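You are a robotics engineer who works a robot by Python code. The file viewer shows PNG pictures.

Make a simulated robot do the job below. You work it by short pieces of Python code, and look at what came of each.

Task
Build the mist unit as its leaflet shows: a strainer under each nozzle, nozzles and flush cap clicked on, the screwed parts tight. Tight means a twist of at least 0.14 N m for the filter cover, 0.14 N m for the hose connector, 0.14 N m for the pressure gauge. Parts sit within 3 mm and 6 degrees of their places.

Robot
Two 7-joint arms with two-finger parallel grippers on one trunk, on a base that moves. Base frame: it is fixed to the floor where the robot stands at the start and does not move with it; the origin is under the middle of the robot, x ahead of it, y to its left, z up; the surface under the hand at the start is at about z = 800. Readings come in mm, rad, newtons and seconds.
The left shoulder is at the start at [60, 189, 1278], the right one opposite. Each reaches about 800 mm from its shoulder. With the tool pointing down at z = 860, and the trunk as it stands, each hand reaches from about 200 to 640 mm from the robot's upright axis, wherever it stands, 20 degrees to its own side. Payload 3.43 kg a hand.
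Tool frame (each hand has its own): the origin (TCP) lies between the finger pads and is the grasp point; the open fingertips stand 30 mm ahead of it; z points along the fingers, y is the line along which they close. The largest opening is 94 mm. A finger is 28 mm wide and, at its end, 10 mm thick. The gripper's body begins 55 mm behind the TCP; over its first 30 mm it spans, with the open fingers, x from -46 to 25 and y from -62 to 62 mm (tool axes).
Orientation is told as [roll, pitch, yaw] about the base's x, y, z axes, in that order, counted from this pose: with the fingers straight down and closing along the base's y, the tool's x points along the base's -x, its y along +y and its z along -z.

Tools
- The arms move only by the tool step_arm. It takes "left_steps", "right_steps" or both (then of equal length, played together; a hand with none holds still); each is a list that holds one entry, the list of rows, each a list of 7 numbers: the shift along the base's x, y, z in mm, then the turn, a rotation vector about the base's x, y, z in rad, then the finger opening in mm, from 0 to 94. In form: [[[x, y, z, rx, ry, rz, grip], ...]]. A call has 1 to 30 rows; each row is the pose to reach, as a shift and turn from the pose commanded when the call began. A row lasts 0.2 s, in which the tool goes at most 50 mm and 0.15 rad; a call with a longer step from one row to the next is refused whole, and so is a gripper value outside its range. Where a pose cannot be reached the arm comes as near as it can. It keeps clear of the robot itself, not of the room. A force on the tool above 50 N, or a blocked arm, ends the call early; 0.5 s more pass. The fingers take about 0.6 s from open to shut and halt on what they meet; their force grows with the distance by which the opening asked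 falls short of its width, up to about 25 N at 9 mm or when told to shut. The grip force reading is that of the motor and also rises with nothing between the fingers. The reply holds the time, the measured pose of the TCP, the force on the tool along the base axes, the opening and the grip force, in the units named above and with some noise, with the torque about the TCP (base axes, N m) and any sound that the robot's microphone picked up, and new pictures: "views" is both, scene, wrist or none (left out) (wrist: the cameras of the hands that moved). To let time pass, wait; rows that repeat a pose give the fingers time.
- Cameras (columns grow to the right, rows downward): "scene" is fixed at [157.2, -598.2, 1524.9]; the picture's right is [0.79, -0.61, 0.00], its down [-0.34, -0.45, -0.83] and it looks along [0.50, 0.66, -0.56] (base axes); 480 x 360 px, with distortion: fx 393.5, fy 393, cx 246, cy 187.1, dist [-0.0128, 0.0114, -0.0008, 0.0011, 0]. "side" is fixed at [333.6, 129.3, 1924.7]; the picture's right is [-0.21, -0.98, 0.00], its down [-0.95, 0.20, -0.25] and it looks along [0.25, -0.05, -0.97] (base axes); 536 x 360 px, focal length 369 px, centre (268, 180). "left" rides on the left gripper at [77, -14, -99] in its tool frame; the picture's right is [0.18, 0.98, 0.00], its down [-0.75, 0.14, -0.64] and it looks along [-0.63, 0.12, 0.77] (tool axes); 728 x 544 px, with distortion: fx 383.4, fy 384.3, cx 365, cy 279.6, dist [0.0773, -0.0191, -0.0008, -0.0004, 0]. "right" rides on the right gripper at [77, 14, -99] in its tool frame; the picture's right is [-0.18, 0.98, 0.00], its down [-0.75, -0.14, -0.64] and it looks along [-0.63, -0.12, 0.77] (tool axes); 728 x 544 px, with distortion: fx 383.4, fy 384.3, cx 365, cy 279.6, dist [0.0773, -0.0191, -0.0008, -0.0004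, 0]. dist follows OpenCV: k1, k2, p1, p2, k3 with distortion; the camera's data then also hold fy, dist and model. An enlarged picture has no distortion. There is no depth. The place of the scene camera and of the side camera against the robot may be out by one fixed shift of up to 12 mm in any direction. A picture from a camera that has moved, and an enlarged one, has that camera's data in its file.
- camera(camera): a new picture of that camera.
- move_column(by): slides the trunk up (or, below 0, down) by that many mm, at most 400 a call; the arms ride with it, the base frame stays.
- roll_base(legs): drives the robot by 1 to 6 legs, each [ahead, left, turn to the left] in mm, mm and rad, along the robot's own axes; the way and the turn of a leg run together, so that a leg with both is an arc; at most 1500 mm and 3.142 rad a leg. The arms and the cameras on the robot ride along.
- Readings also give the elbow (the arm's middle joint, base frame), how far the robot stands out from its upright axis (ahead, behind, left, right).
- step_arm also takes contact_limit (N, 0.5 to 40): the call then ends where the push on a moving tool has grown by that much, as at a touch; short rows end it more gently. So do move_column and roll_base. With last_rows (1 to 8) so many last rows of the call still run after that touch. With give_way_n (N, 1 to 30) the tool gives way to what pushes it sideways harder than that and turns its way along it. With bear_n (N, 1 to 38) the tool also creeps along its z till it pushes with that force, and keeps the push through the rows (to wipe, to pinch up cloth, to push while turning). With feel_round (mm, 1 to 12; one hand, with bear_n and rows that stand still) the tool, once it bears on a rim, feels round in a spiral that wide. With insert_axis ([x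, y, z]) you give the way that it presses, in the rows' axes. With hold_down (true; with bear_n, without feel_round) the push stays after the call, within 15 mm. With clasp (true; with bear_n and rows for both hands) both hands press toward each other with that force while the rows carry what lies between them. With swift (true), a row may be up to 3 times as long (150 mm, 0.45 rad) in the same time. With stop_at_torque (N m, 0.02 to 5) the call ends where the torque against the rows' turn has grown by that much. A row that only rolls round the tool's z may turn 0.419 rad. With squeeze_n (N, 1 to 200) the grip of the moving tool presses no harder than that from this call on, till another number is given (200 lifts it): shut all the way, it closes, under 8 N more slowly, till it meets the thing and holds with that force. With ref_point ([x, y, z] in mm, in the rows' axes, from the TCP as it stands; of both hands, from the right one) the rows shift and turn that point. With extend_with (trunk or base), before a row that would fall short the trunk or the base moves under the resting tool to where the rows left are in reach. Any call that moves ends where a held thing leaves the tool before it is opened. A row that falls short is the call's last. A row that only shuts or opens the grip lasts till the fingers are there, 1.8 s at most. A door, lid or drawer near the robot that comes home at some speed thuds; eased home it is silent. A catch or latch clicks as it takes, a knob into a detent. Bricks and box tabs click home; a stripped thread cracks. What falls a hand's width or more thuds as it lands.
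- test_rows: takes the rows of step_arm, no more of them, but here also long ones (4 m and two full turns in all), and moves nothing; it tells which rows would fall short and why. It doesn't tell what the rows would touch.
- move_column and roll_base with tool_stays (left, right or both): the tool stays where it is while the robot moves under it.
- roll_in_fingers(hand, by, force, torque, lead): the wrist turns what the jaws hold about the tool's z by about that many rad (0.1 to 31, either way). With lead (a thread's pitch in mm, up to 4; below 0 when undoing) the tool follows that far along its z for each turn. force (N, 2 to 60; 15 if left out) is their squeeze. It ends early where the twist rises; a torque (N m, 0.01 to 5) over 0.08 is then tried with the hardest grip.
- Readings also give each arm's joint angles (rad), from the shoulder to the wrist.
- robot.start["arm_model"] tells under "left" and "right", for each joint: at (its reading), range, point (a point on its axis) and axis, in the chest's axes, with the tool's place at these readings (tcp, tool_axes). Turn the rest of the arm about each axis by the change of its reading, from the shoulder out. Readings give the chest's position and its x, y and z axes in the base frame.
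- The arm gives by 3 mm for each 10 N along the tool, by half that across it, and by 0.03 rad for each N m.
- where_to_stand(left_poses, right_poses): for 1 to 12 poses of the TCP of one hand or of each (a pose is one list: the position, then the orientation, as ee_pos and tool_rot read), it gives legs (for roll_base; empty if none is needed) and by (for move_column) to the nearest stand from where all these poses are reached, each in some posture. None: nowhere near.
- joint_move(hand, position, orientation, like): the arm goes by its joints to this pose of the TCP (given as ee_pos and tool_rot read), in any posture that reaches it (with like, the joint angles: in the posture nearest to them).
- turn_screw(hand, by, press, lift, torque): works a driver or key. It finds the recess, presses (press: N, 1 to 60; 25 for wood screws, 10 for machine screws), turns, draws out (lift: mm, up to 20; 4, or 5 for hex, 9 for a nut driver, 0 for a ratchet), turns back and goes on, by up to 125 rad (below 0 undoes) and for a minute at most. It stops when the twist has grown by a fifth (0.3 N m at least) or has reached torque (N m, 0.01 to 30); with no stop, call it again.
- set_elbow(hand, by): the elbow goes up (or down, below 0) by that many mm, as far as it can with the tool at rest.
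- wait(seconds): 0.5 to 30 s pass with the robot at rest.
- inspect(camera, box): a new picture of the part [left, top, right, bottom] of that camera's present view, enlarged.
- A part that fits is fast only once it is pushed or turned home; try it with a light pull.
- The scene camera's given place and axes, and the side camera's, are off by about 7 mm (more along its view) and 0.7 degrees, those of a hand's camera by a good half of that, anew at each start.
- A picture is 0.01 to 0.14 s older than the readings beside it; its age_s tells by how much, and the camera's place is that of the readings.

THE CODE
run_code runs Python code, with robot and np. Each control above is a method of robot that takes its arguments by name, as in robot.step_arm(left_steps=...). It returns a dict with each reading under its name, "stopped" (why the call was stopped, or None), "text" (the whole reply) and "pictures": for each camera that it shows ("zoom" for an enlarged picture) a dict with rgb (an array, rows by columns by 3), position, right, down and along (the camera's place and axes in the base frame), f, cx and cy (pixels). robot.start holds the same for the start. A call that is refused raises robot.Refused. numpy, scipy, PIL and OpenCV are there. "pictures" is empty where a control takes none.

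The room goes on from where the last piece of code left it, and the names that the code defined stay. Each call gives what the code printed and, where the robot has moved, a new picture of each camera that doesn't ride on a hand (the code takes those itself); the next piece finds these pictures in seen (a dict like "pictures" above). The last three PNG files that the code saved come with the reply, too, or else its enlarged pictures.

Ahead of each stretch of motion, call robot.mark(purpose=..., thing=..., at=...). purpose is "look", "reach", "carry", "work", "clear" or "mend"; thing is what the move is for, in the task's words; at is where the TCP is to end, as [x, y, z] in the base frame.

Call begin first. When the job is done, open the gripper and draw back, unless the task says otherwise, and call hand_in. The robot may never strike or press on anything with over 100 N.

Request:
begin()

```text
The code runs in /workdir/runs/start0.
time_s: 0.0
left_ee_pos: [460.8, 273.0, 1075.6]
left_tool_rot: [0.0, 0.003, 0.001]
left_contact_force: [0.1, 0.3, -0.2]
left_torque: [0.01, 0.04, -0.02]
left_gripper_width: 93.8
left_grasp_force: 0.1
left_joint angles: [0.206, 0.552, 0.335, 1.662, 0.0, 0.593, -0.206]
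left_elbow: [285.5, 237.4, 1487.7]
right_ee_pos: [346.8, -51.5, 1059.4]
right_tool_rot: [-0.001, 0.002, -0.001]
right_contact_force: [-0.3, -0.4, 0.3]
right_torque: [0.0, 0.0, 0.0]
right_gripper_width: 94.1
right_grasp_force: 0.2
right_joint angles: [-0.449, 0.37, 0.442, 2.005, 0.0, 0.325, 0.449]
right_elbow: [236.8, -103.1, 1508.5]
trunk travel left (down, up): [-850.0, 140.0]
robot x, y, heading: [-0.2, 3.1, 0.003]
stands out: [510.0, 230.0, 335.0, 275.0]
chest position: [3.2, 1.2, 1277.2]
chest axes: [[1.0, 0.0, -0.0017], [0.0, 1.0, -0.0007], [0.0017, 0.0007, 1.0]]
at 0 s; pictures: scene, side
```

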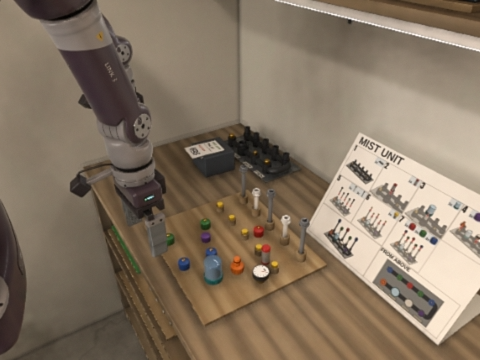

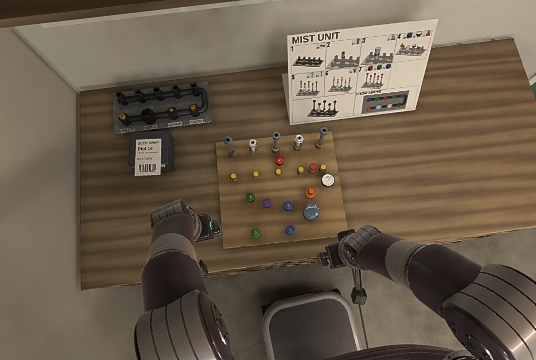

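```python
from PIL import Image
import cv2, json
def save(p,name,scale=1):
    im=Image.fromarray(np.array(p['rgb']).astype(np.uint8))
    if scale!=1: im=im.resize((int(im.width*scale),int(im.height*scale)),Image.LANCZOS)
    im.save(name)
r=robot.inspect(camera='side',box=[280,15,445,130]); print(r['text']); p=r['pictures']['zoom']; print(p['rgb'].shape,{k:v for k,v in p.items() if k!='rgb'})
save(p,'a.png')
r=robot.inspect(camera='scene',box=[305,125,480,345]); p=r['pictures']['zoom']; save(p,'b.png')
r=robot.inspect(camera='side',box=[205,115,355,255]); p=r['pictures']['zoom']; save(p,'c.png')
print(robot.start.keys())
```

```text
3.13 times; it has an f, cx and cy of its own
(360, 536, 3) {'position': array([ 333.6,  129.3, 1924.7]), 'right': array([-0.2106, -0.9776,  0.    ]), 'down': array([-0.9458,  0.2038, -0.2527]), 'along': array([ 0.247 , -0.0532, -0.9676]), 'f': 1156.1, 'cx': -27.8, 'cy': 516.5, 'age_s': 0.084}
dict_keys(['stopped', 'text', 'time_s', 'left_ee_pos', 'left_tool_rot', 'left_contact_force', 'left_torque', 'left_gripper_width', 'left_grasp_force', 'left_joint angles', 'left_elbow', 'right_ee_pos', 'right_tool_rot', 'right_contact_force', 'right_torque', 'right_gripper_width', 'right_grasp_force', 'right_joint angles', 'right_elbow', 'trunk travel left (down, up)', 'robot x, y, heading', 'stands out', 'chest position', 'chest axes', 'pictures', 'arm_model'])
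at 0 s; pictures: a.png, b.png, c.png
```

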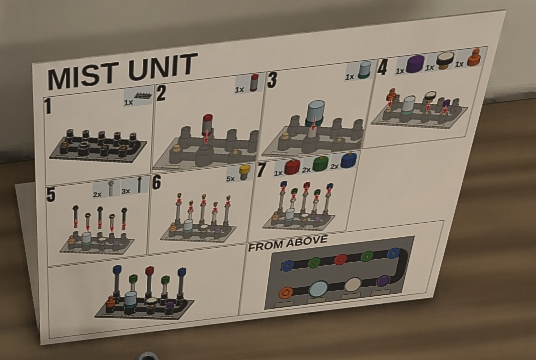

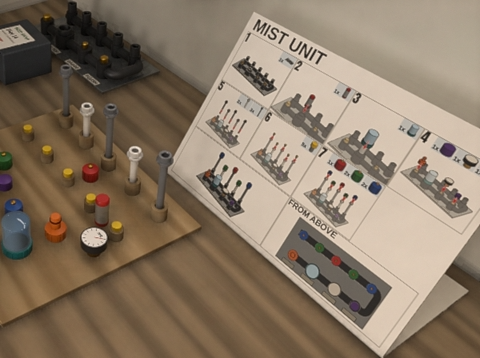

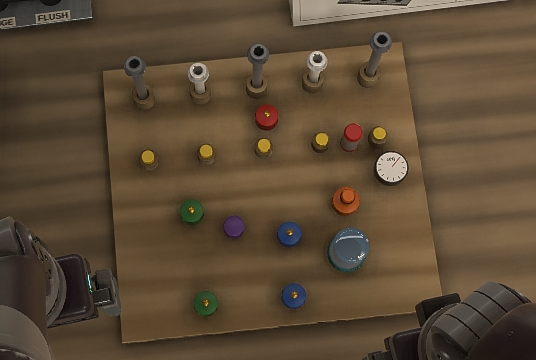

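```python
def zoom(cam,box,name=None,scale=1.6):
    r=robot.inspect(camera=cam,box=box); p=r['pictures']['zoom']
    if name: save(p,name,scale)
    return p
zoom('side',[288,35,368,90],'a.png',2)
zoom('side',[355,22,437,77],'b.png',2)
zoom('side',[288,65,368,120],'c.png',2)
```

```text
at 0 s; pictures: a.png, b.png, c.png
```

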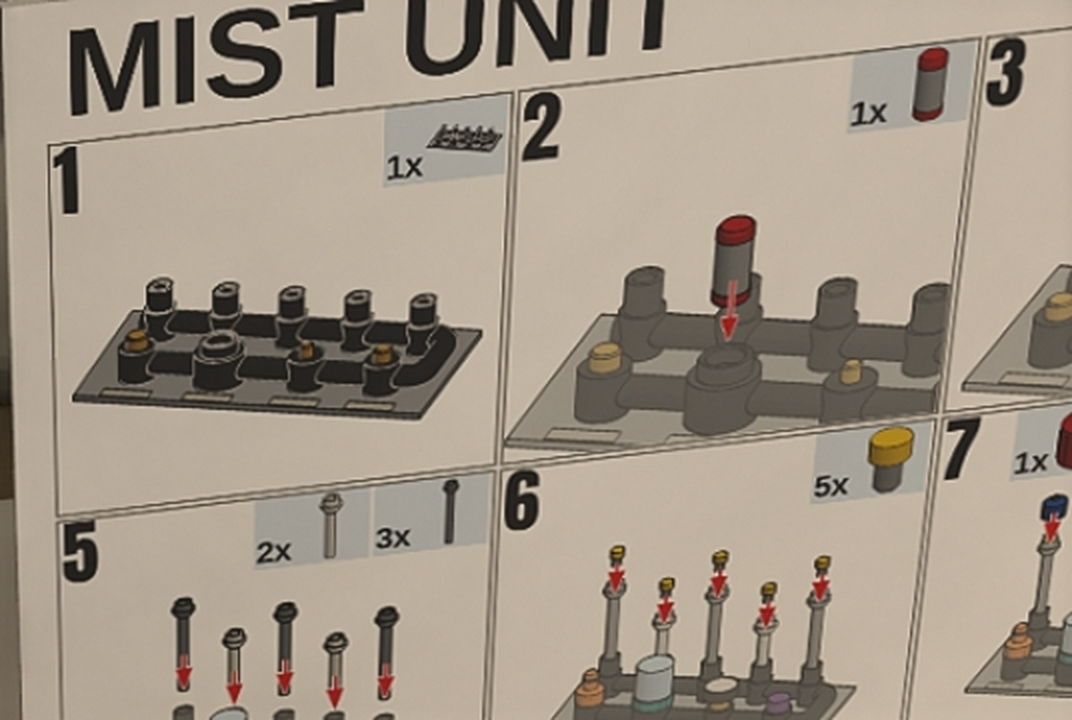

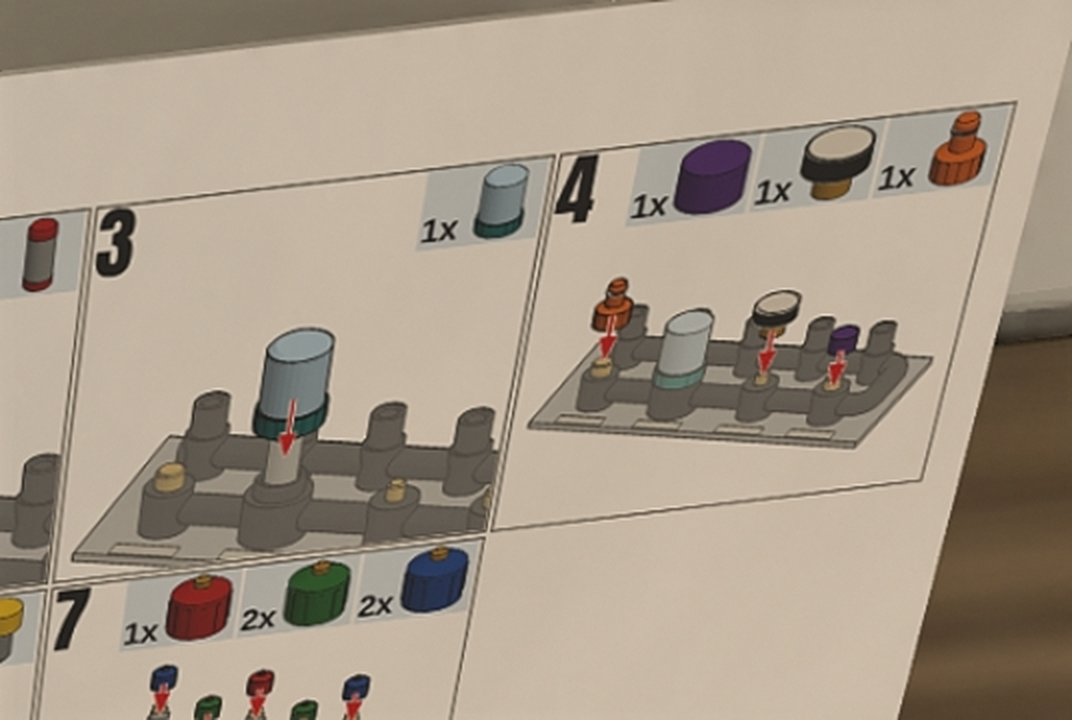

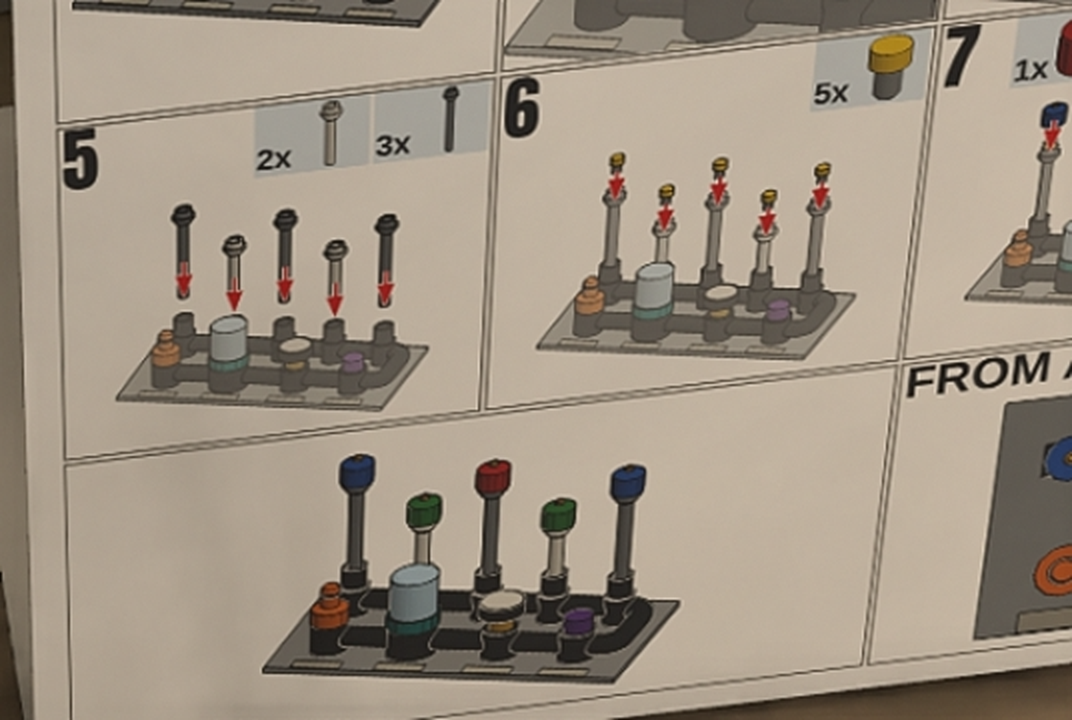

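```python
zoom('side',[350,62,432,117],'a.png',2)
zoom('side',[105,72,220,145],'b.png',2)
zoom('scene',[215,115,310,187],'c.png',2)
```

```text
at 0 s; pictures: a.png, b.png, c.png
```

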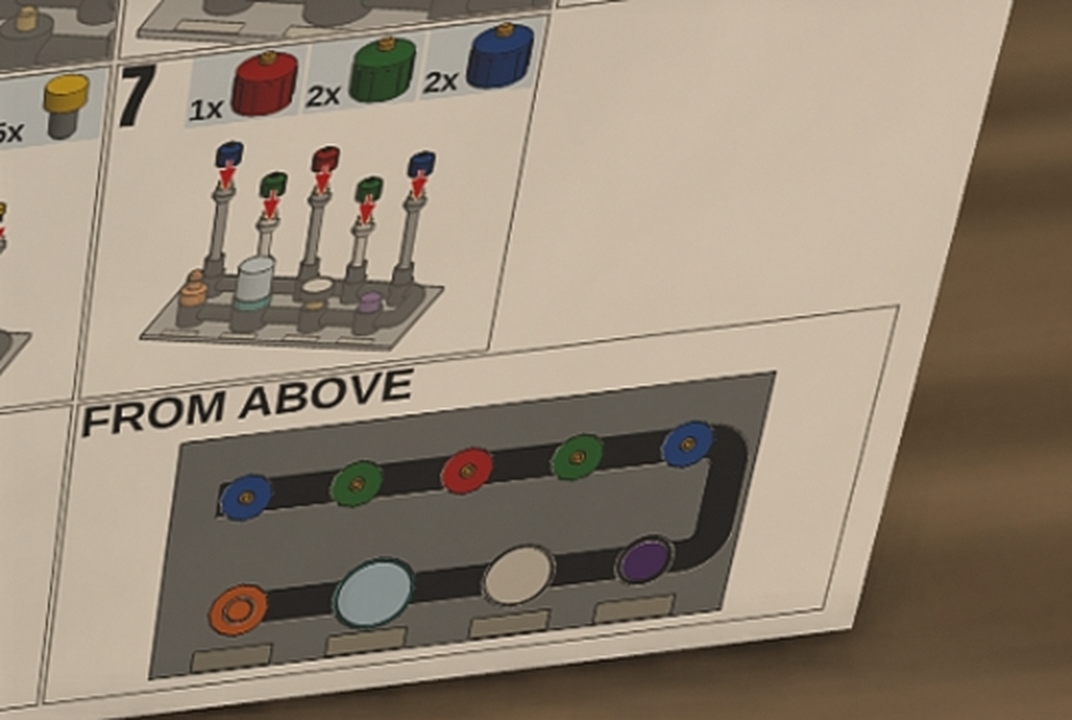

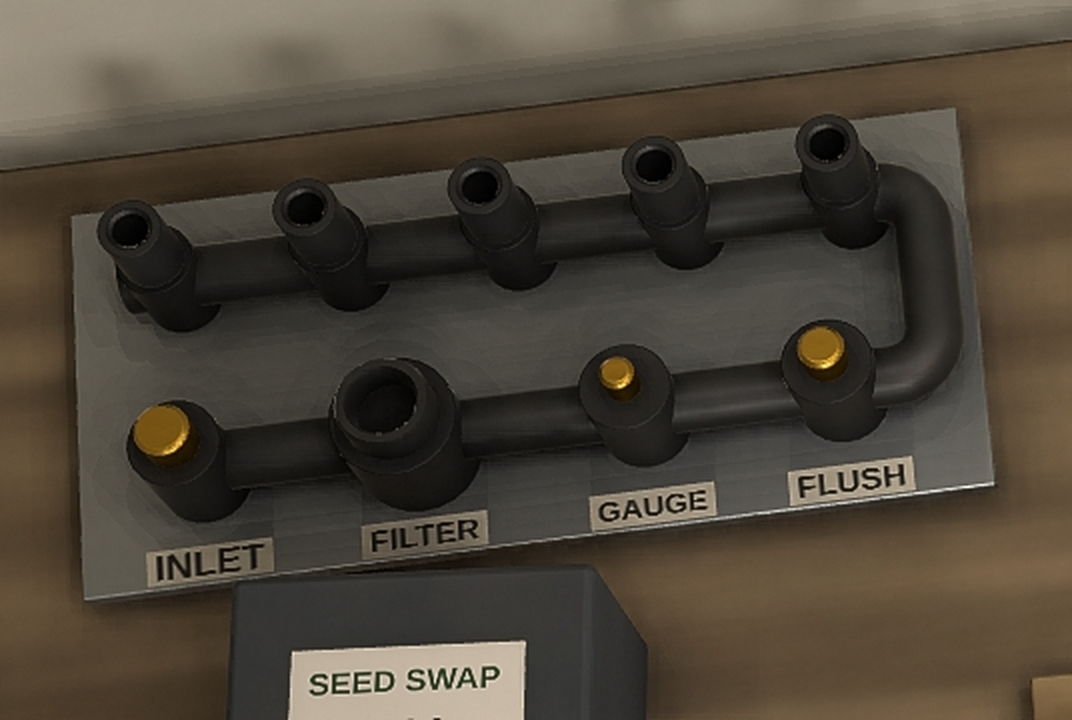

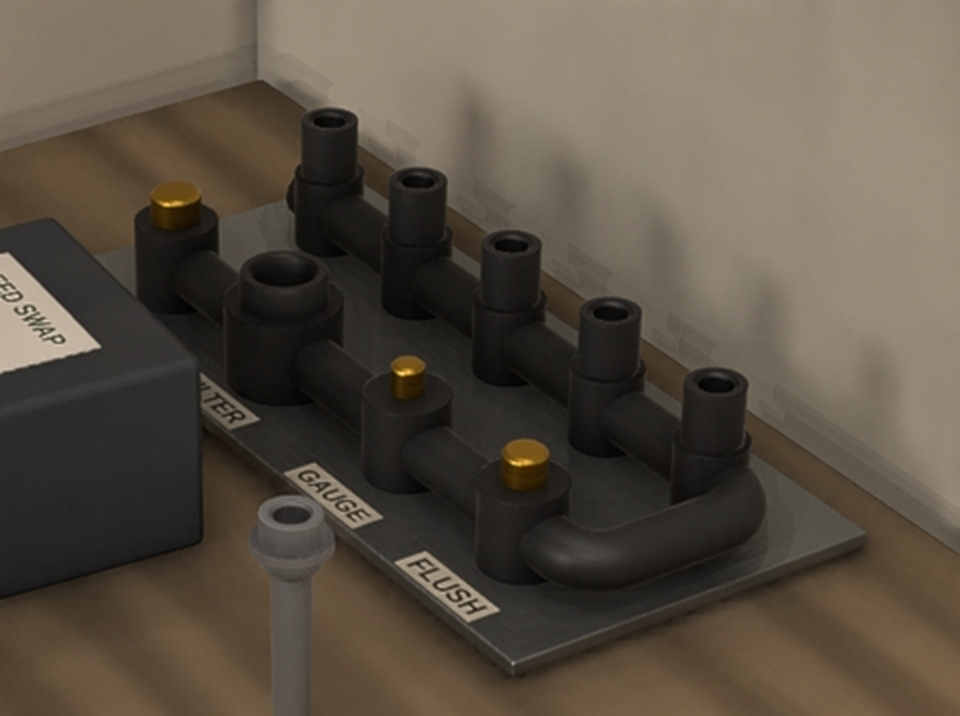

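```python
zoom('scene',[225,155,325,290],'a.png',2)
zoom('scene',[155,195,285,295],'b.png',2)
r=robot.camera(camera='left'); pL0=r['pictures']['left']; save(pL0,'c.png',1.3)
print({k:v for k,v in pL0.items() if k!='rgb'})
print(robot.start['arm_model'])
```

```text
{'position': array([ 384.7,  260.4, 1174.1]), 'right': array([-1.853e-01,  9.827e-01,  8.000e-04]), 'down': array([0.7532, 0.1416, 0.6424]), 'along': array([ 0.6311,  0.1196, -0.7664]), 'f': 383.4, 'cx': 365.0, 'cy': 279.6, 'fy': 384.3, 'dist': array([ 0.0773, -0.0191, -0.0008, -0.0004,  0.    ]), 'model': 'radial', 'age_s': 0.09}
{'left': {'at': [0.20647, 0.55187, 0.33528, 1.66103, 0.00017, 0.59271, -0.20665], 'range': [[-2.25147, 2.25147], [-0.31416, 2.70526], [-0.45379, 1.65806], [0.03491, 2.56563], [-2.86234, 2.86234], [-2.00713, 0.95993], [-3.00197, 3.00197]], 'point': [[58.0, 188.0, -99.4], [57.9, 188.0, 0.6], [139.1, 204.9, 136.0], [280.9, 234.6, 209.6], [356.5, 250.5, 157.4], [457.4, 271.7, 5.1], [457.6, 271.7, -64.9]], 'axis': [[-0.0017, -0.0007, 1.0], [-0.2051, 0.9787, 0.0003], [-0.2051, 0.9787, 0.0003], [-0.2051, 0.9787, 0.0003], [-0.5487, -0.1152, 0.828], [-0.2052, 0.9787, 0.0002], [-0.0024, -0.0008, 1.0]], 'slides': [False, False, False, False, False, False, False], 'tcp': [457.9, 271.8, -199.9], 'tool_axes': [[-1.0, 0.0, -0.0024], [0.0, 1.0, 0.0008], [0.0024, 0.0008, -1.0]]}, 'right': {'at': [-0.4482, 0.37001, 0.44104, 2.00538, -0.00087, 0.32463, 0.44907], 'range': [[-2.25147, 2.25147], [-0.31416, 2.70526], [-0.45379, 1.65806], [0.03491, 2.56563], [-2.86234, 2.86234], [-2.00713, 0.95993], [-3.00197, 3.00197]], 'point': [[58.0, -189.6, -99.6], [57.9, -189.7, 0.4], [109.4, -164.9, 148.5], [234.5, -104.8, 232.9], [289.1, -78.5, 162.1], [342.4, -52.9, -12.1], [342.5, -52.9, -82.1]], 'axis': [[0.0017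, 0.0007, -1.0], [-0.4334, 0.9012, -0.0001], [-0.4334, 0.9012, -0.0001], [-0.4334, 0.9012, -0.0001], [0.2895, 0.1391, -0.947], [-0.4341, 0.9009, -0.0004], [0.0022, 0.0006, -1.0]], 'slides': [False, False, False, False, False, False, False], 'tcp': [342.8, -52.8, -217.1], 'tool_axes': [[-1.0, 0.0, -0.0022], [0.0, 1.0, 0.0006], [0.0022, 0.0006, -1.0]]}}
at 0 s; pictures: a.png, b.png, c.png
```

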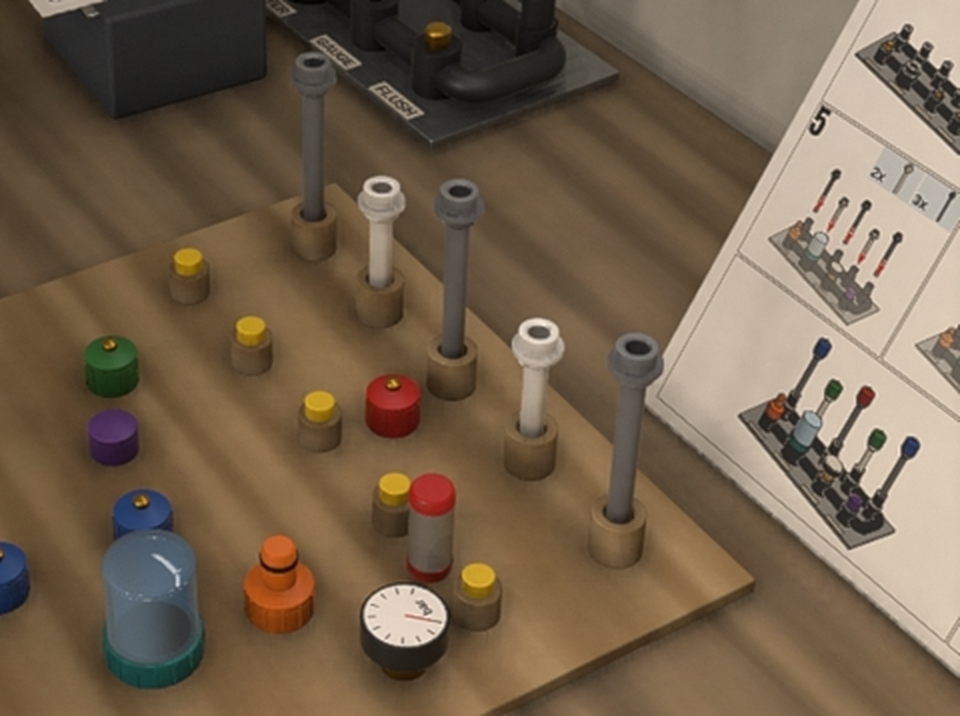

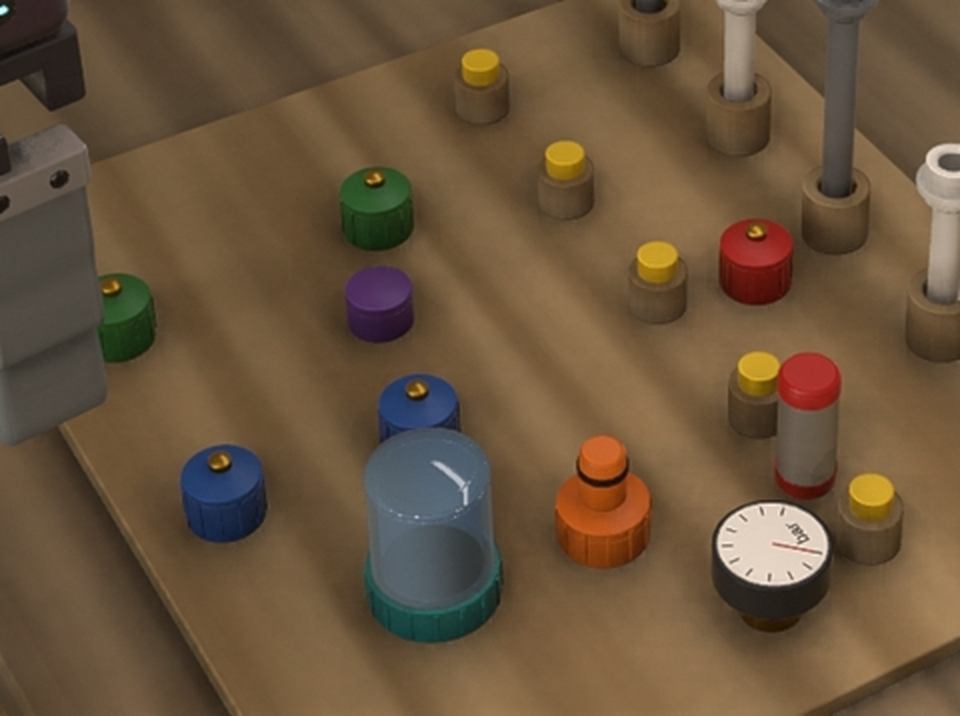

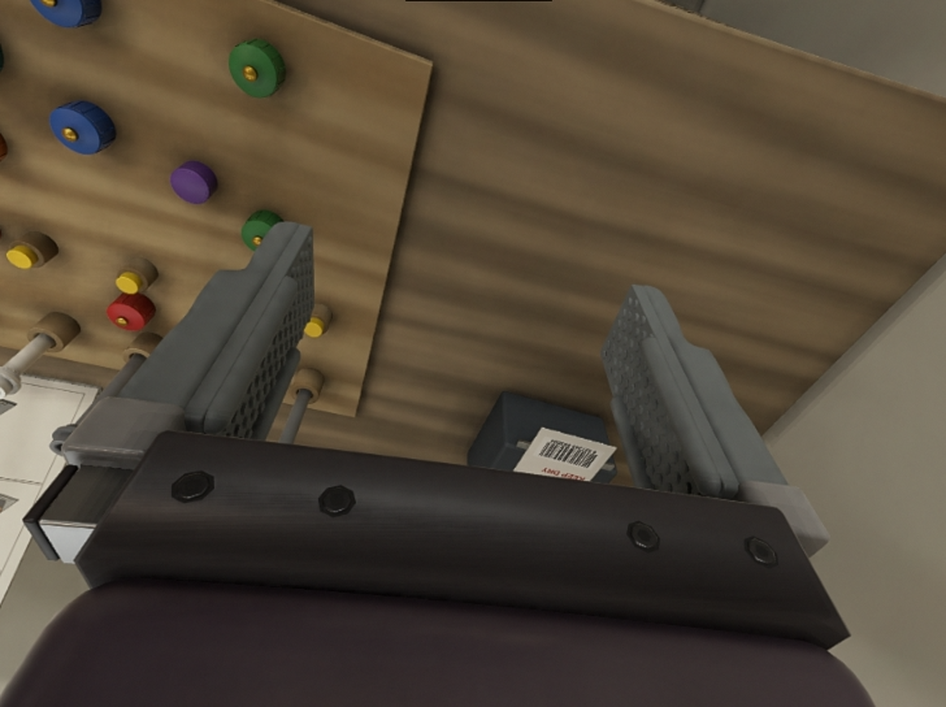

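```python
r=robot.camera(camera='right'); pR0=r['pictures']['right']; save(pR0,'a.png',1.3)
print({k:v for k,v in pR0.items() if k!='rgb'})
r=robot.camera(camera='side'); pS0=r['pictures']['side']; save(pS0,'b.png',2.2)
r=robot.camera(camera='scene'); pC0=r['pictures']['scene']; save(pC0,'c.png',2.2)
print({k:v for k,v in pS0.items() if k!='rgb'})
print({k:v for k,v in pC0.items() if k!='rgb'})
```

```text
{'position': array([ 268.4,  -35.6, 1157.3]), 'right': array([ 1.844e-01,  9.829e-01, -8.000e-04]), 'down': array([ 0.7534, -0.1408,  0.6423]), 'along': array([ 0.6312, -0.119 , -0.7665]), 'f': 383.4, 'cx': 365.0, 'cy': 279.6, 'fy': 384.3, 'dist': array([ 0.0773, -0.0191, -0.0008, -0.0004,  0.    ]), 'model': 'radial', 'age_s': 0.078}
{'position': array([ 333.6,  129.3, 1924.7]), 'right': array([-0.2106, -0.9776,  0.    ]), 'down': array([-0.9458,  0.2038, -0.2527]), 'along': array([ 0.247 , -0.0532, -0.9676]), 'f': 369.3, 'cx': 268.0, 'cy': 180.0, 'age_s': 0.084}
{'position': array([ 157.2, -598.2, 1524.9]), 'right': array([ 0.7946, -0.6071,  0.    ]), 'down': array([-0.3424, -0.4481, -0.8258]), 'along': array([ 0.5014,  0.6562, -0.5639]), 'f': 393.5, 'cx': 246.0, 'cy': 187.1, 'fy': 393.0, 'dist': array([-0.0128,  0.0114, -0.0008,  0.0011,  0.    ]), 'model': 'radial', 'age_s': 0.071}
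at 0 s; pictures: a.png, b.png, c.png
```

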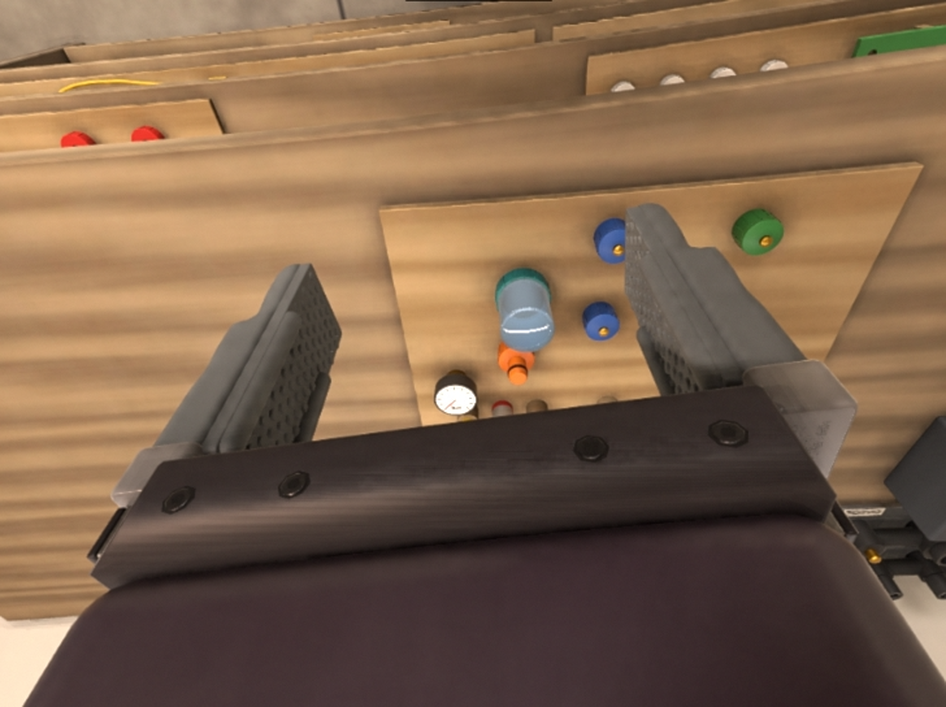

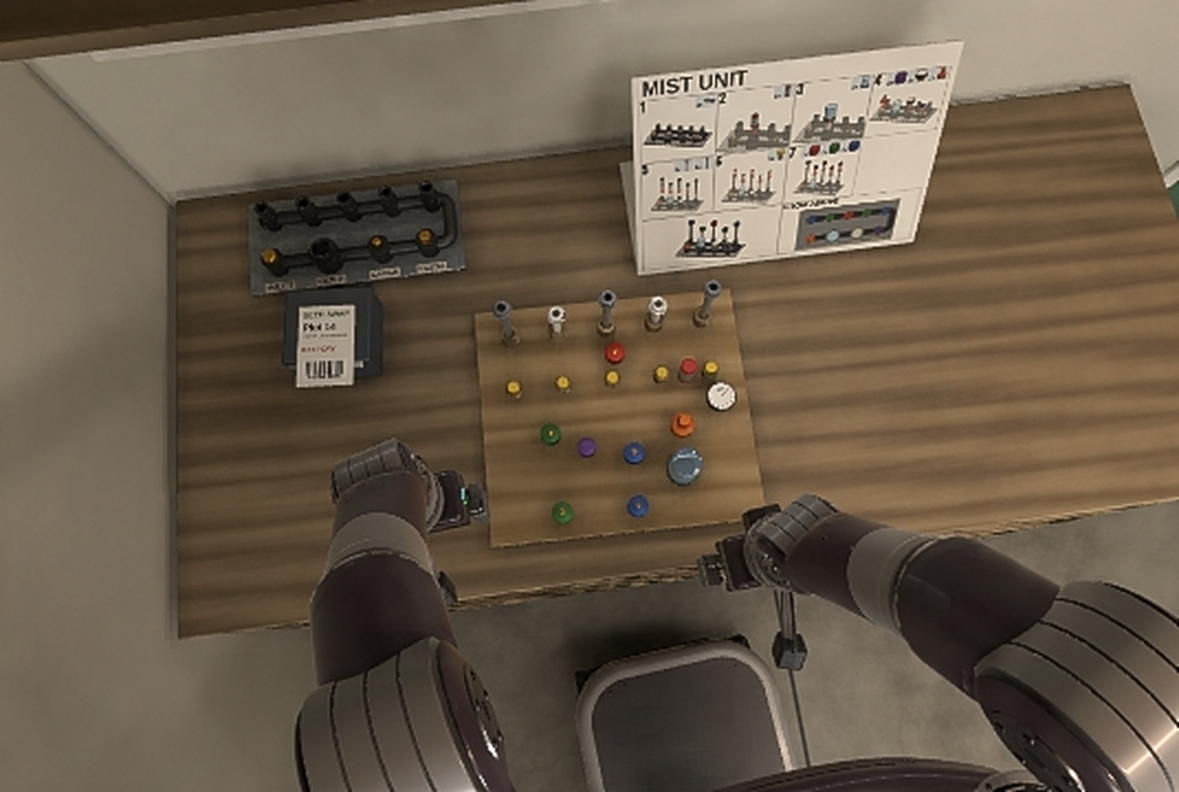

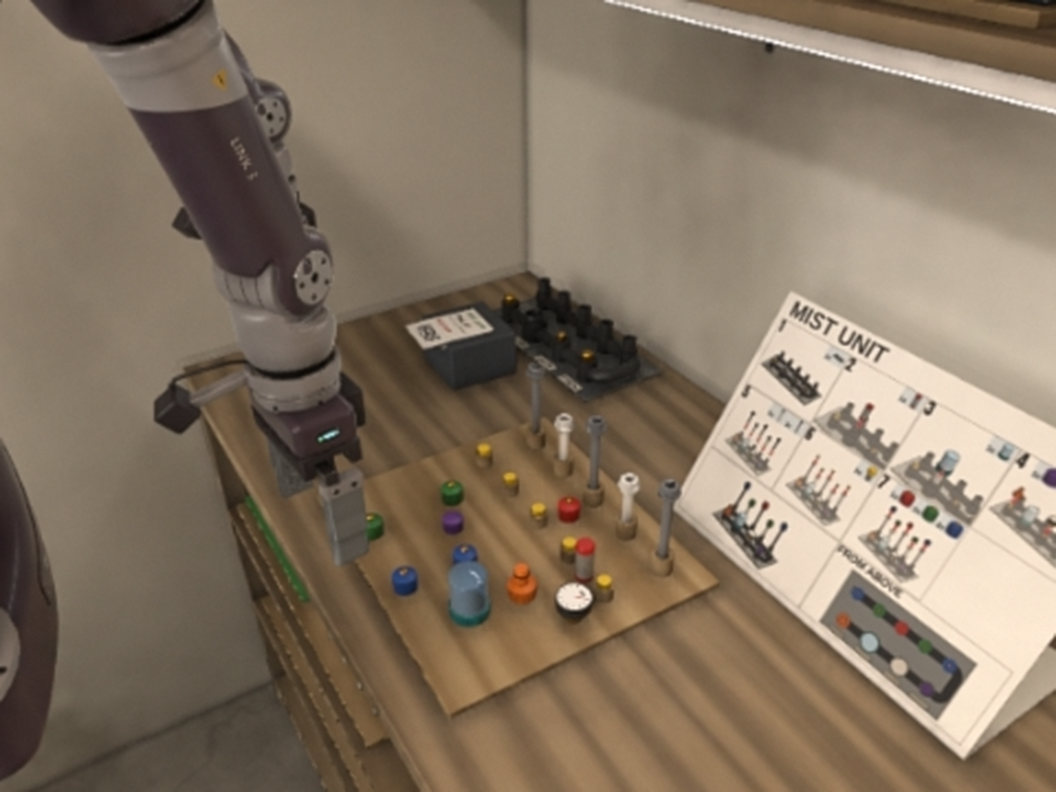

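```python
from scipy.spatial.transform import Rotation as Rot
from scipy.optimize import least_squares
np.set_printoptions(precision=2,suppress=True,linewidth=160)
def camR(p):
    R=np.array([p['right'],p['down'],p['along']],float).T
    U,_,Vt=np.linalg.svd(R); return U@Vt
def norm_uv(p,u,v):
    K=np.array([[p['f'],0,p['cx']],[0,p.get('fy',p['f']),p['cy']],[0,0,1.]])
    d=np.array(p['dist'],float) if 'dist' in p else np.zeros(5)
    return cv2.undistortPoints(np.array([[[u,v]]],float),K,d)[0,0]
def ray(p,u,v):
    x,y=norm_uv(p,u,v); d=camR(p)@np.array([x,y,1.]); return np.array(p['position'],float),d/np.linalg.norm(d)
def onz(p,u,v,z):
    o,d=ray(p,u,v); return o+d*(z-o[2])/d[2]
def proj(p,X):
    X=np.atleast_2d(np.array(X,float)); c=(X-np.array(p['position']))@camR(p)
    x=c[:,0]/c[:,2]; y=c[:,1]/c[:,2]
    if 'dist' in p:
        k1,k2,p1,p2,k3=p['dist']; r2=x*x+y*y; s=1+k1*r2+k2*r2*r2+k3*r2**3
        x,y=x*s+2*p1*x*y+p2*(r2+2*x*x), y*s+p1*(r2+2*y*y)+2*p2*x*y
    return np.stack([p['f']*x+p['cx'],p.get('fy',p['f'])*y+p['cy']],1)
def tri(rays):
    A=np.zeros((3,3));b=np.zeros(3)
    for o,d in rays:
        M=np.eye(3)-np.outer(d,d);A+=M;b+=M@o
    X=np.linalg.solve(A,b)
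    return X,[float(np.linalg.norm(np.cross(X-o,d))) for o,d in rays]
s=2.2
pts={'green1':((562,511),(375,521)),'blue1':((638,506),(404,574)),'green2':((551,433),(451,487)),'purple':((587,446),(452,517)),'blue2':((634,452),(464,550)),
'red':((615,352),(569,504)),'filter':((688,366),(585,546)),'gauge':((721,396),(574,597)),'hose':((684,421),(521,570)),'cover':((686,466),(467,576)),
'r1':((501,307),(535,368)),'r2':((556,313),(564,419)),'r3':((607,297),(596,422)),'r4':((658,303),(629,479)),'r5':((713,287),(669,485)),
's1':((513,386),(484,449)),'s3':((612,377),(538,508)),'s5':((711,367),(604,580)),
'inlet':((269,257),(510,300)),'flush':((425,236),(588,354)),'gst':((376,241),(562,335)),'k1':((262,206),(544,282)),'k5':((426,187),(630,339)),
'tblBL':((176,200),(527,271)),'brdFR':((766,518),(451,713)),'brdBR':((731,288),(718,581)),'tblFL':((178,637),(184,368))}
for k,(a,b) in pts.items():
    X,e=tri([ray(pS0,a[0]/s-.27,a[1]/s-.27),ray(pC0,b[0]/s-.27,b[1]/s-.27)]); print(k,X,np.round(e,1))
```

```text
green1 [467.49 138.63 838.8 ] [2.9 2.9]
blue1 [451.12  38.7  841.01] [1.5 1.5]
green2 [572.13 132.24 843.65] [1.4 1.4]
purple [545.06  88.   839.7 ] [1.4 1.4]
blue2 [522.9   27.78 844.04] [1.5 1.5]
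red [668.66  21.06 840.75] [2.7 2.7]
filter [619.38 -68.65 866.95] [1.8 1.8]
gauge [ 573.52 -106.19  847.78] [2. 2.]
hose [548.2  -46.7  855.93] [1.7 1.7]
cover [487.05 -32.6  872.16] [3.2 3.2]
r1 [725.29 161.76 945.13] [1.4 1.4]
r2 [717.65  92.72 906.36] [2.1 2.1]
r3 [711.58  25.26 941.99] [1.8 1.8]
r4 [703.62 -43.81 904.11] [2.1 2.1]
r5 [ 695.97 -111.99  943.15] [2. 2.]
s1 [647.52 170.25 845.67] [1.3 1.3]
s3 [632.09  33.81 845.15] [1.9 1.9]
s5 [ 617.55 -103.87  844.03] [2. 2.]
inlet [903.85 471.56 861.38] [3.1 3.1]
flush [887.53 249.41 865.85] [3.7 3.7]
gst [894.   318.97 865.52] [3. 3.]
k1 [975.09 468.33 875.53] [1.5 1.5]
k5 [958.56 234.89 873.72] [3.3 3.3]
tblBL [1043.21  609.53  824.28] [1.4 1.4]
brdFR [ 402.27 -129.58  817.65] [2.6 2.6]
brdBR [ 733.1  -166.66  822.  ] [1.7 1.7]
tblFL [413.01 663.17 818.1 ] [0.9 0.9]
at 0 s; pictures: none, as the robot has not moved
```

```python
for z in (150,250,350): print('base front',z,onz(pS0,660/s,645/s,z),onz(pS0,580/s,690/s,z),onz(pS0,770/s,660/s,z))
print('table front',[onz(pS0,u/s,v/s,812) for u,v in [(178,637),(560,592),(1170,500)]])
print('table back',[onz(pS0,u/s,v/s,812) for u,v in [(176,200),(1130,84)]])
print('plate',[onz(pS0,u/s,v/s,816) for u,v in [(248,205),(458,181),(466,269),(252,296)]])
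print('box',[onz(pS0,u/s,v/s,812) for u,v in [(384,374),(383,305)]])
print(tri([ray(pS0,367/s,365/s),ray(pC0,447/s,349/s)]))
for nm,P in [('inlet',[904,471,860]),('k1',[975,468,960]),('flush',[887,249,860])]:
    print(nm,robot.where_to_stand(left_poses=[P+[0,0,0]])['text'])
for pit in (-0.5,-0.8,-1.0,-1.2):
    print(pit,robot.where_to_stand(left_poses=[[892,320,850,0,pit,0]])['text'])
zoom('side',[240,270,400,360],'a.png',2)
zoom('side',[100,110,200,190],'b.png',2)
zoom('scene',[170,115,270,190],'c.png',2)
```

```text
base front 150 [229.81   1.15 150.  ] [178.14 183.07 150.  ] [ 152.53 -215.7   150.  ]
base front 250 [235.66   8.37 250.  ] [186.9  180.04 250.  ] [ 162.74 -196.26  250.  ]
base front 350 [241.51  15.59 350.  ] [195.66 177.01 350.  ] [ 172.94 -176.82  350.  ]
table front [array([411.68, 665.62, 812.  ]), array([362.28, 163.45, 812.  ]), array([ 306.32, -678.01,  812.  ])]
table back [array([1048.42,  614.45,  812.  ]), array([ 934.54, -869.85,  812.  ])]
plate [array([1014.74,  507.64,  816.  ]), array([987.77, 192.34, 816.  ]), array([843.61, 205.35, 816.  ]), array([867.5 , 517.54, 816.  ])]
box [array([711.09, 347.8 , 812.  ]), array([815.19, 333.72, 812.  ])]
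(array([705.62, 351.27, 890.75]), [4.211528048943821, 4.211528048943653])
inlet legs: None
by: None
k1 legs: None
by: None
flush legs: None
by: None
-0.5 legs: [[150.0, 375.0, 0.0], [0.0, 0.0, -1.571]]
by: -100.0
-0.8 legs: [[75.0, 375.0, 0.0], [0.0, 0.0, -1.047]]
by: -300.0
-1.0 legs: [[75.0, 375.0, 0.0], [0.0, 0.0, -1.047]]
by: -200.0
-1.2 legs: [[75.0, 300.0, 0.0], [0.0, 0.0, -0.524]]
by: -300.0
at 0 s; pictures: scene, side, a.png, b.png, c.png
```

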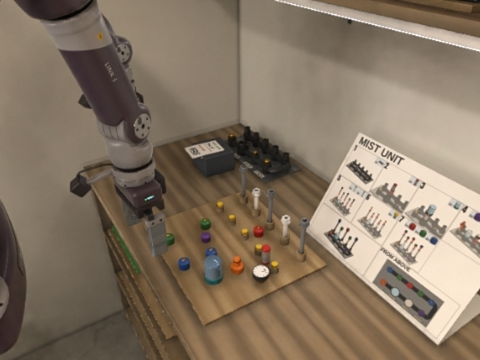

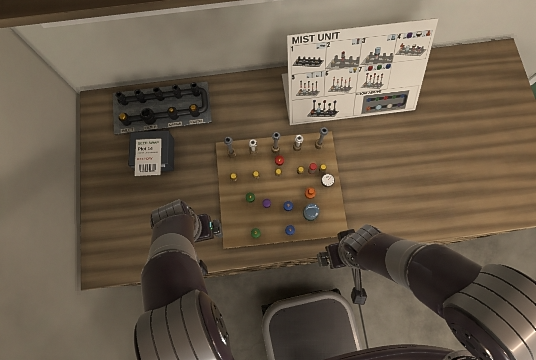

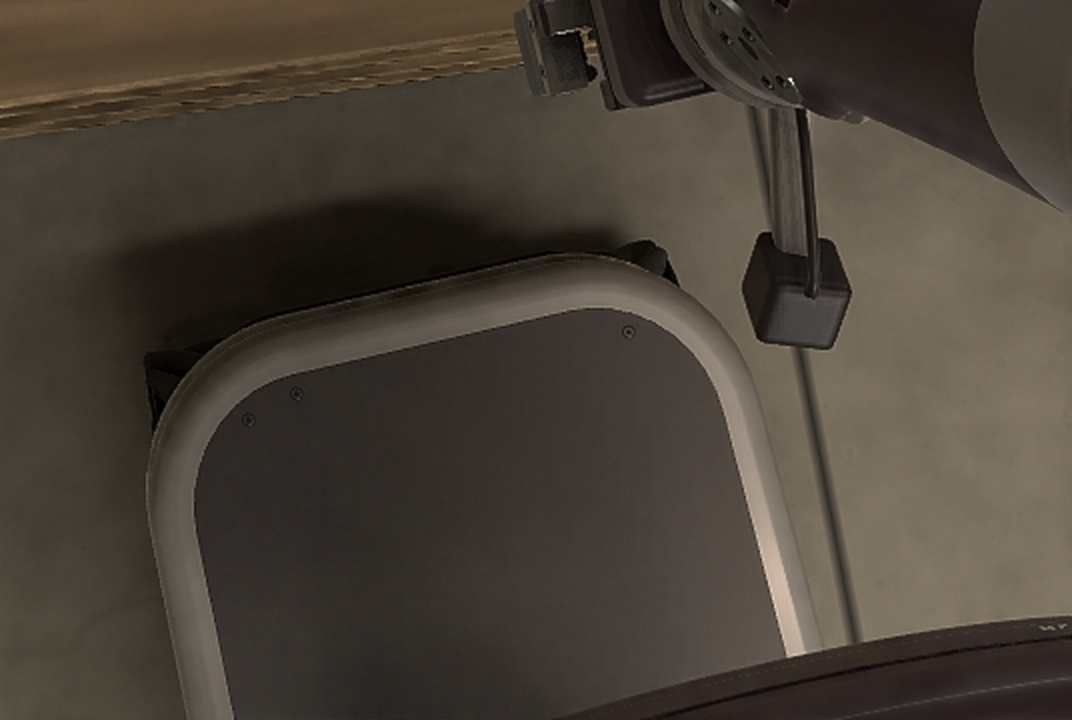

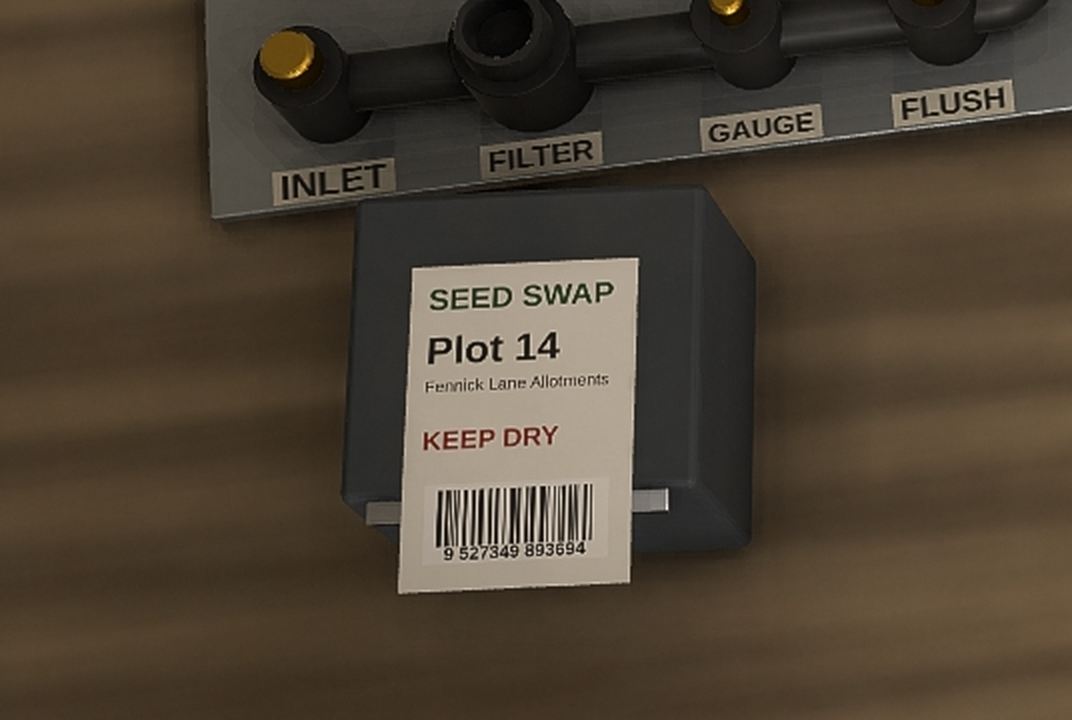

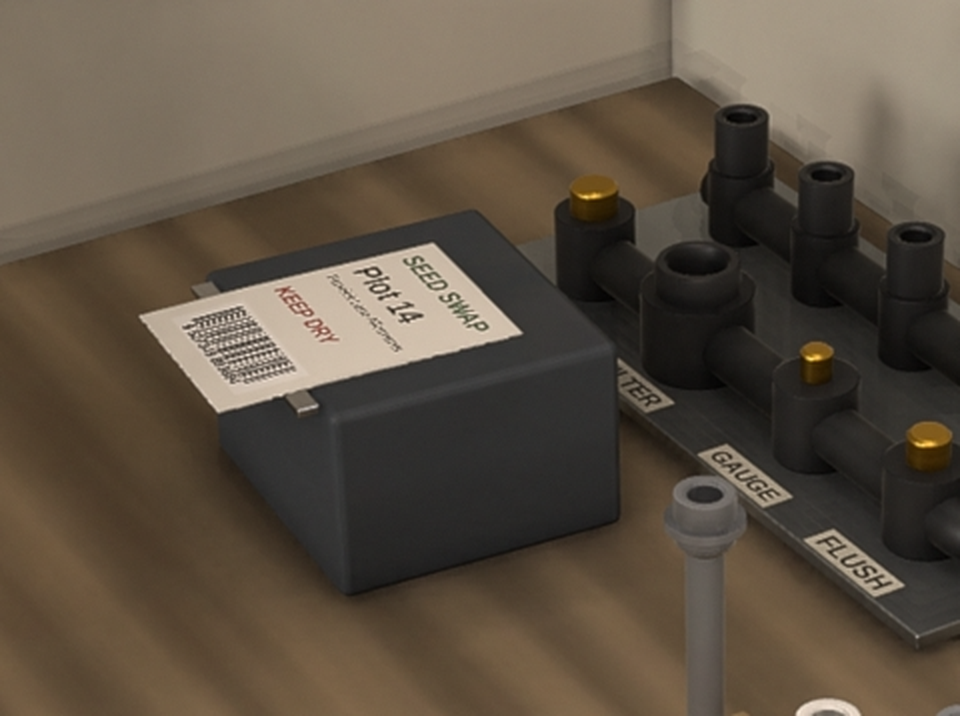

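```python
Z={}
Z['S1']=zoom('side',[208,125,298,185],'a.png',2)
Z['S2']=zoom('side',[262,120,352,180],'b.png',2)
Z['S3']=zoom('side',[215,185,350,255],'c.png',2)
for k in Z: print(k,Z[k]['rgb'].shape,Z[k]['f'],Z[k]['cx'],Z[k]['cy'])
```

```text
S1 (360, 536, 3) 2199.5 357.3 328.9
S2 (360, 536, 3) 2199.5 35.7 358.7
S3 (360, 536, 3) 1466.3 210.4 21.2
at 0 s; pictures: a.png, b.png, c.png
```

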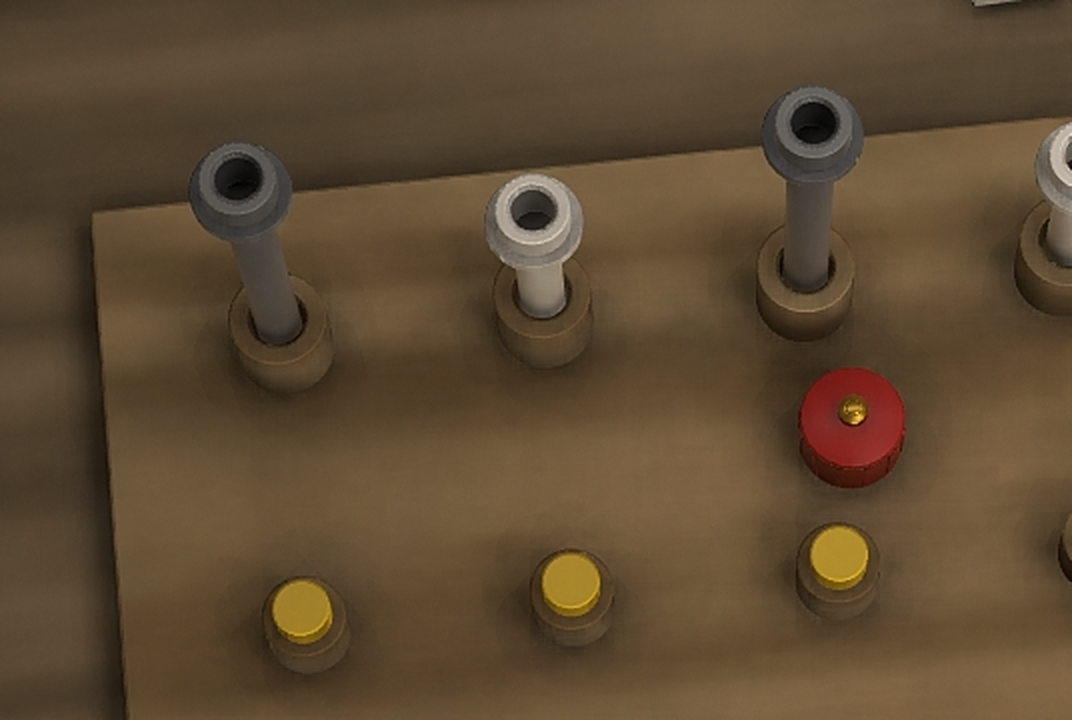

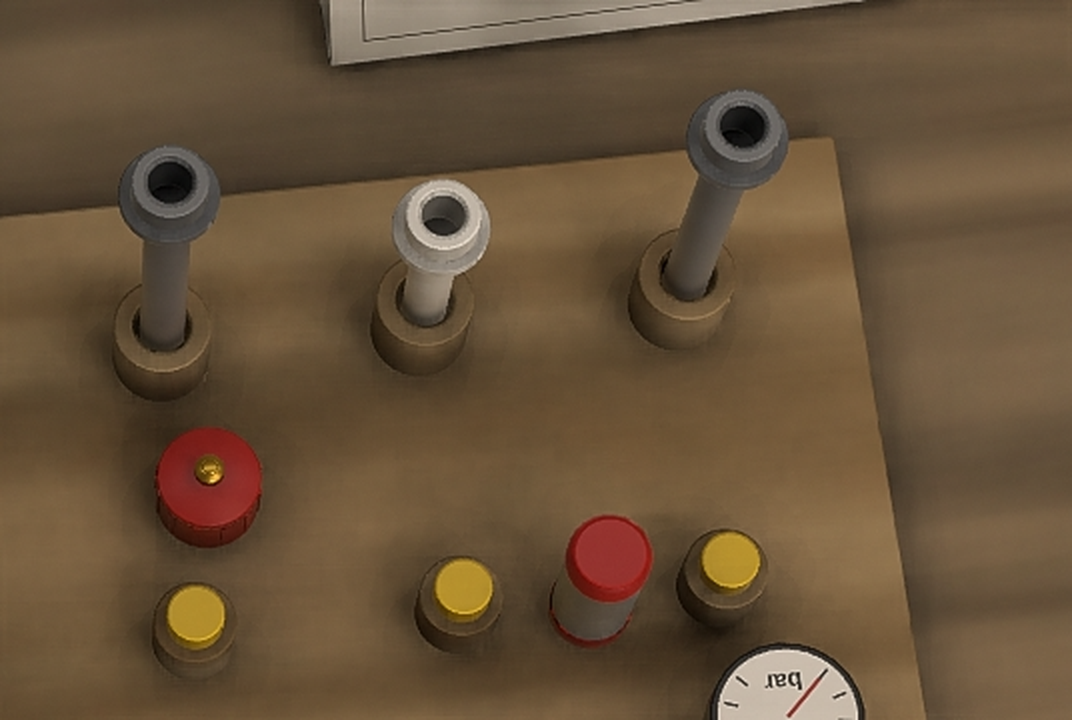

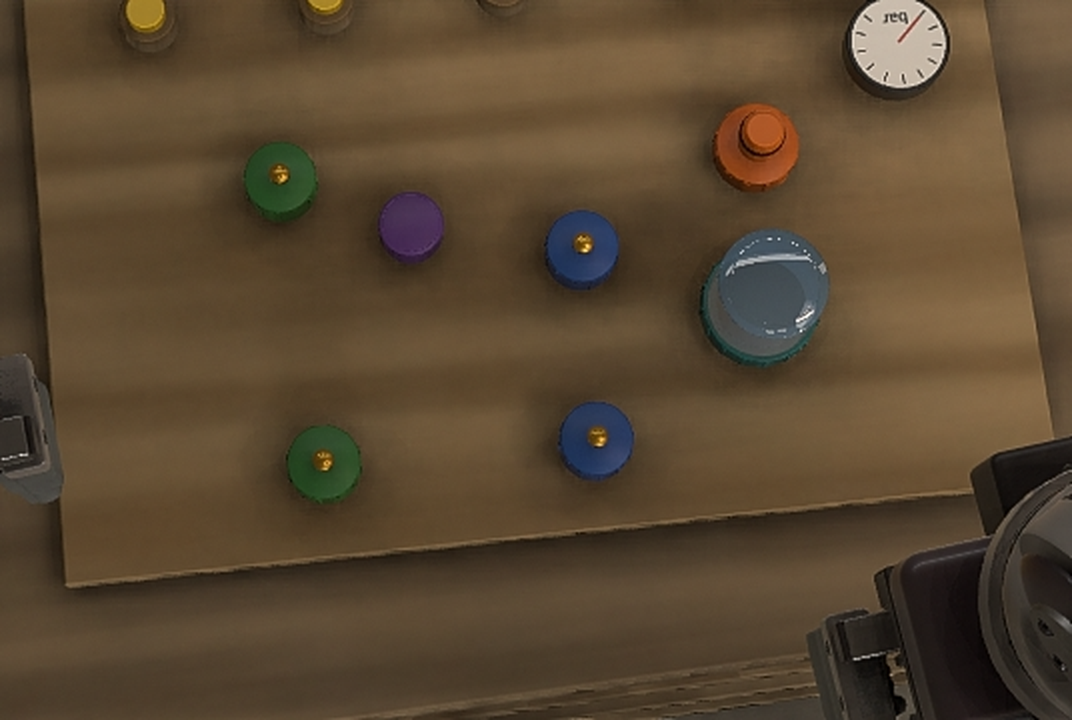

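```python
Z['L1']=zoom('left',[0,0,400,330],'a.png',1.5)
Z['R1']=zoom('right',[280,100,728,340],'b.png',1.5)
Z['C1']=zoom('scene',[155,160,335,330],'c.png',2)
Z['SM']=zoom('side',[108,75,216,140])
Z['CM']=zoom('scene',[218,120,305,185])
Z['C2']=zoom('scene',[225,155,325,290])
Z['C3']=zoom('scene',[155,195,285,295])
for k in Z: print(k,Z[k]['rgb'].shape,Z[k]['f'],Z[k]['cx'],Z[k]['cy'])
```

```text
S1 (360, 536, 3) 2199.5 357.3 328.9
S2 (360, 536, 3) 2199.5 35.7 358.7
S3 (360, 536, 3) 1466.3 210.4 21.2
L1 (543, 728, 3) 651.6 613.5 457.4
R1 (543, 728, 3) 648.7 142.9 369.2
C1 (358, 480, 3) 826.3 242.3 56.9
SM (360, 536, 3) 1832.9 794.1 539.8
CM (358, 480, 3) 2166.8 154.9 369.9
C2 (358, 480, 3) 1041.6 163.1 85.0
C3 (358, 480, 3) 1403.9 333.2 -28.3
at 0 s; pictures: a.png, b.png, c.png
```

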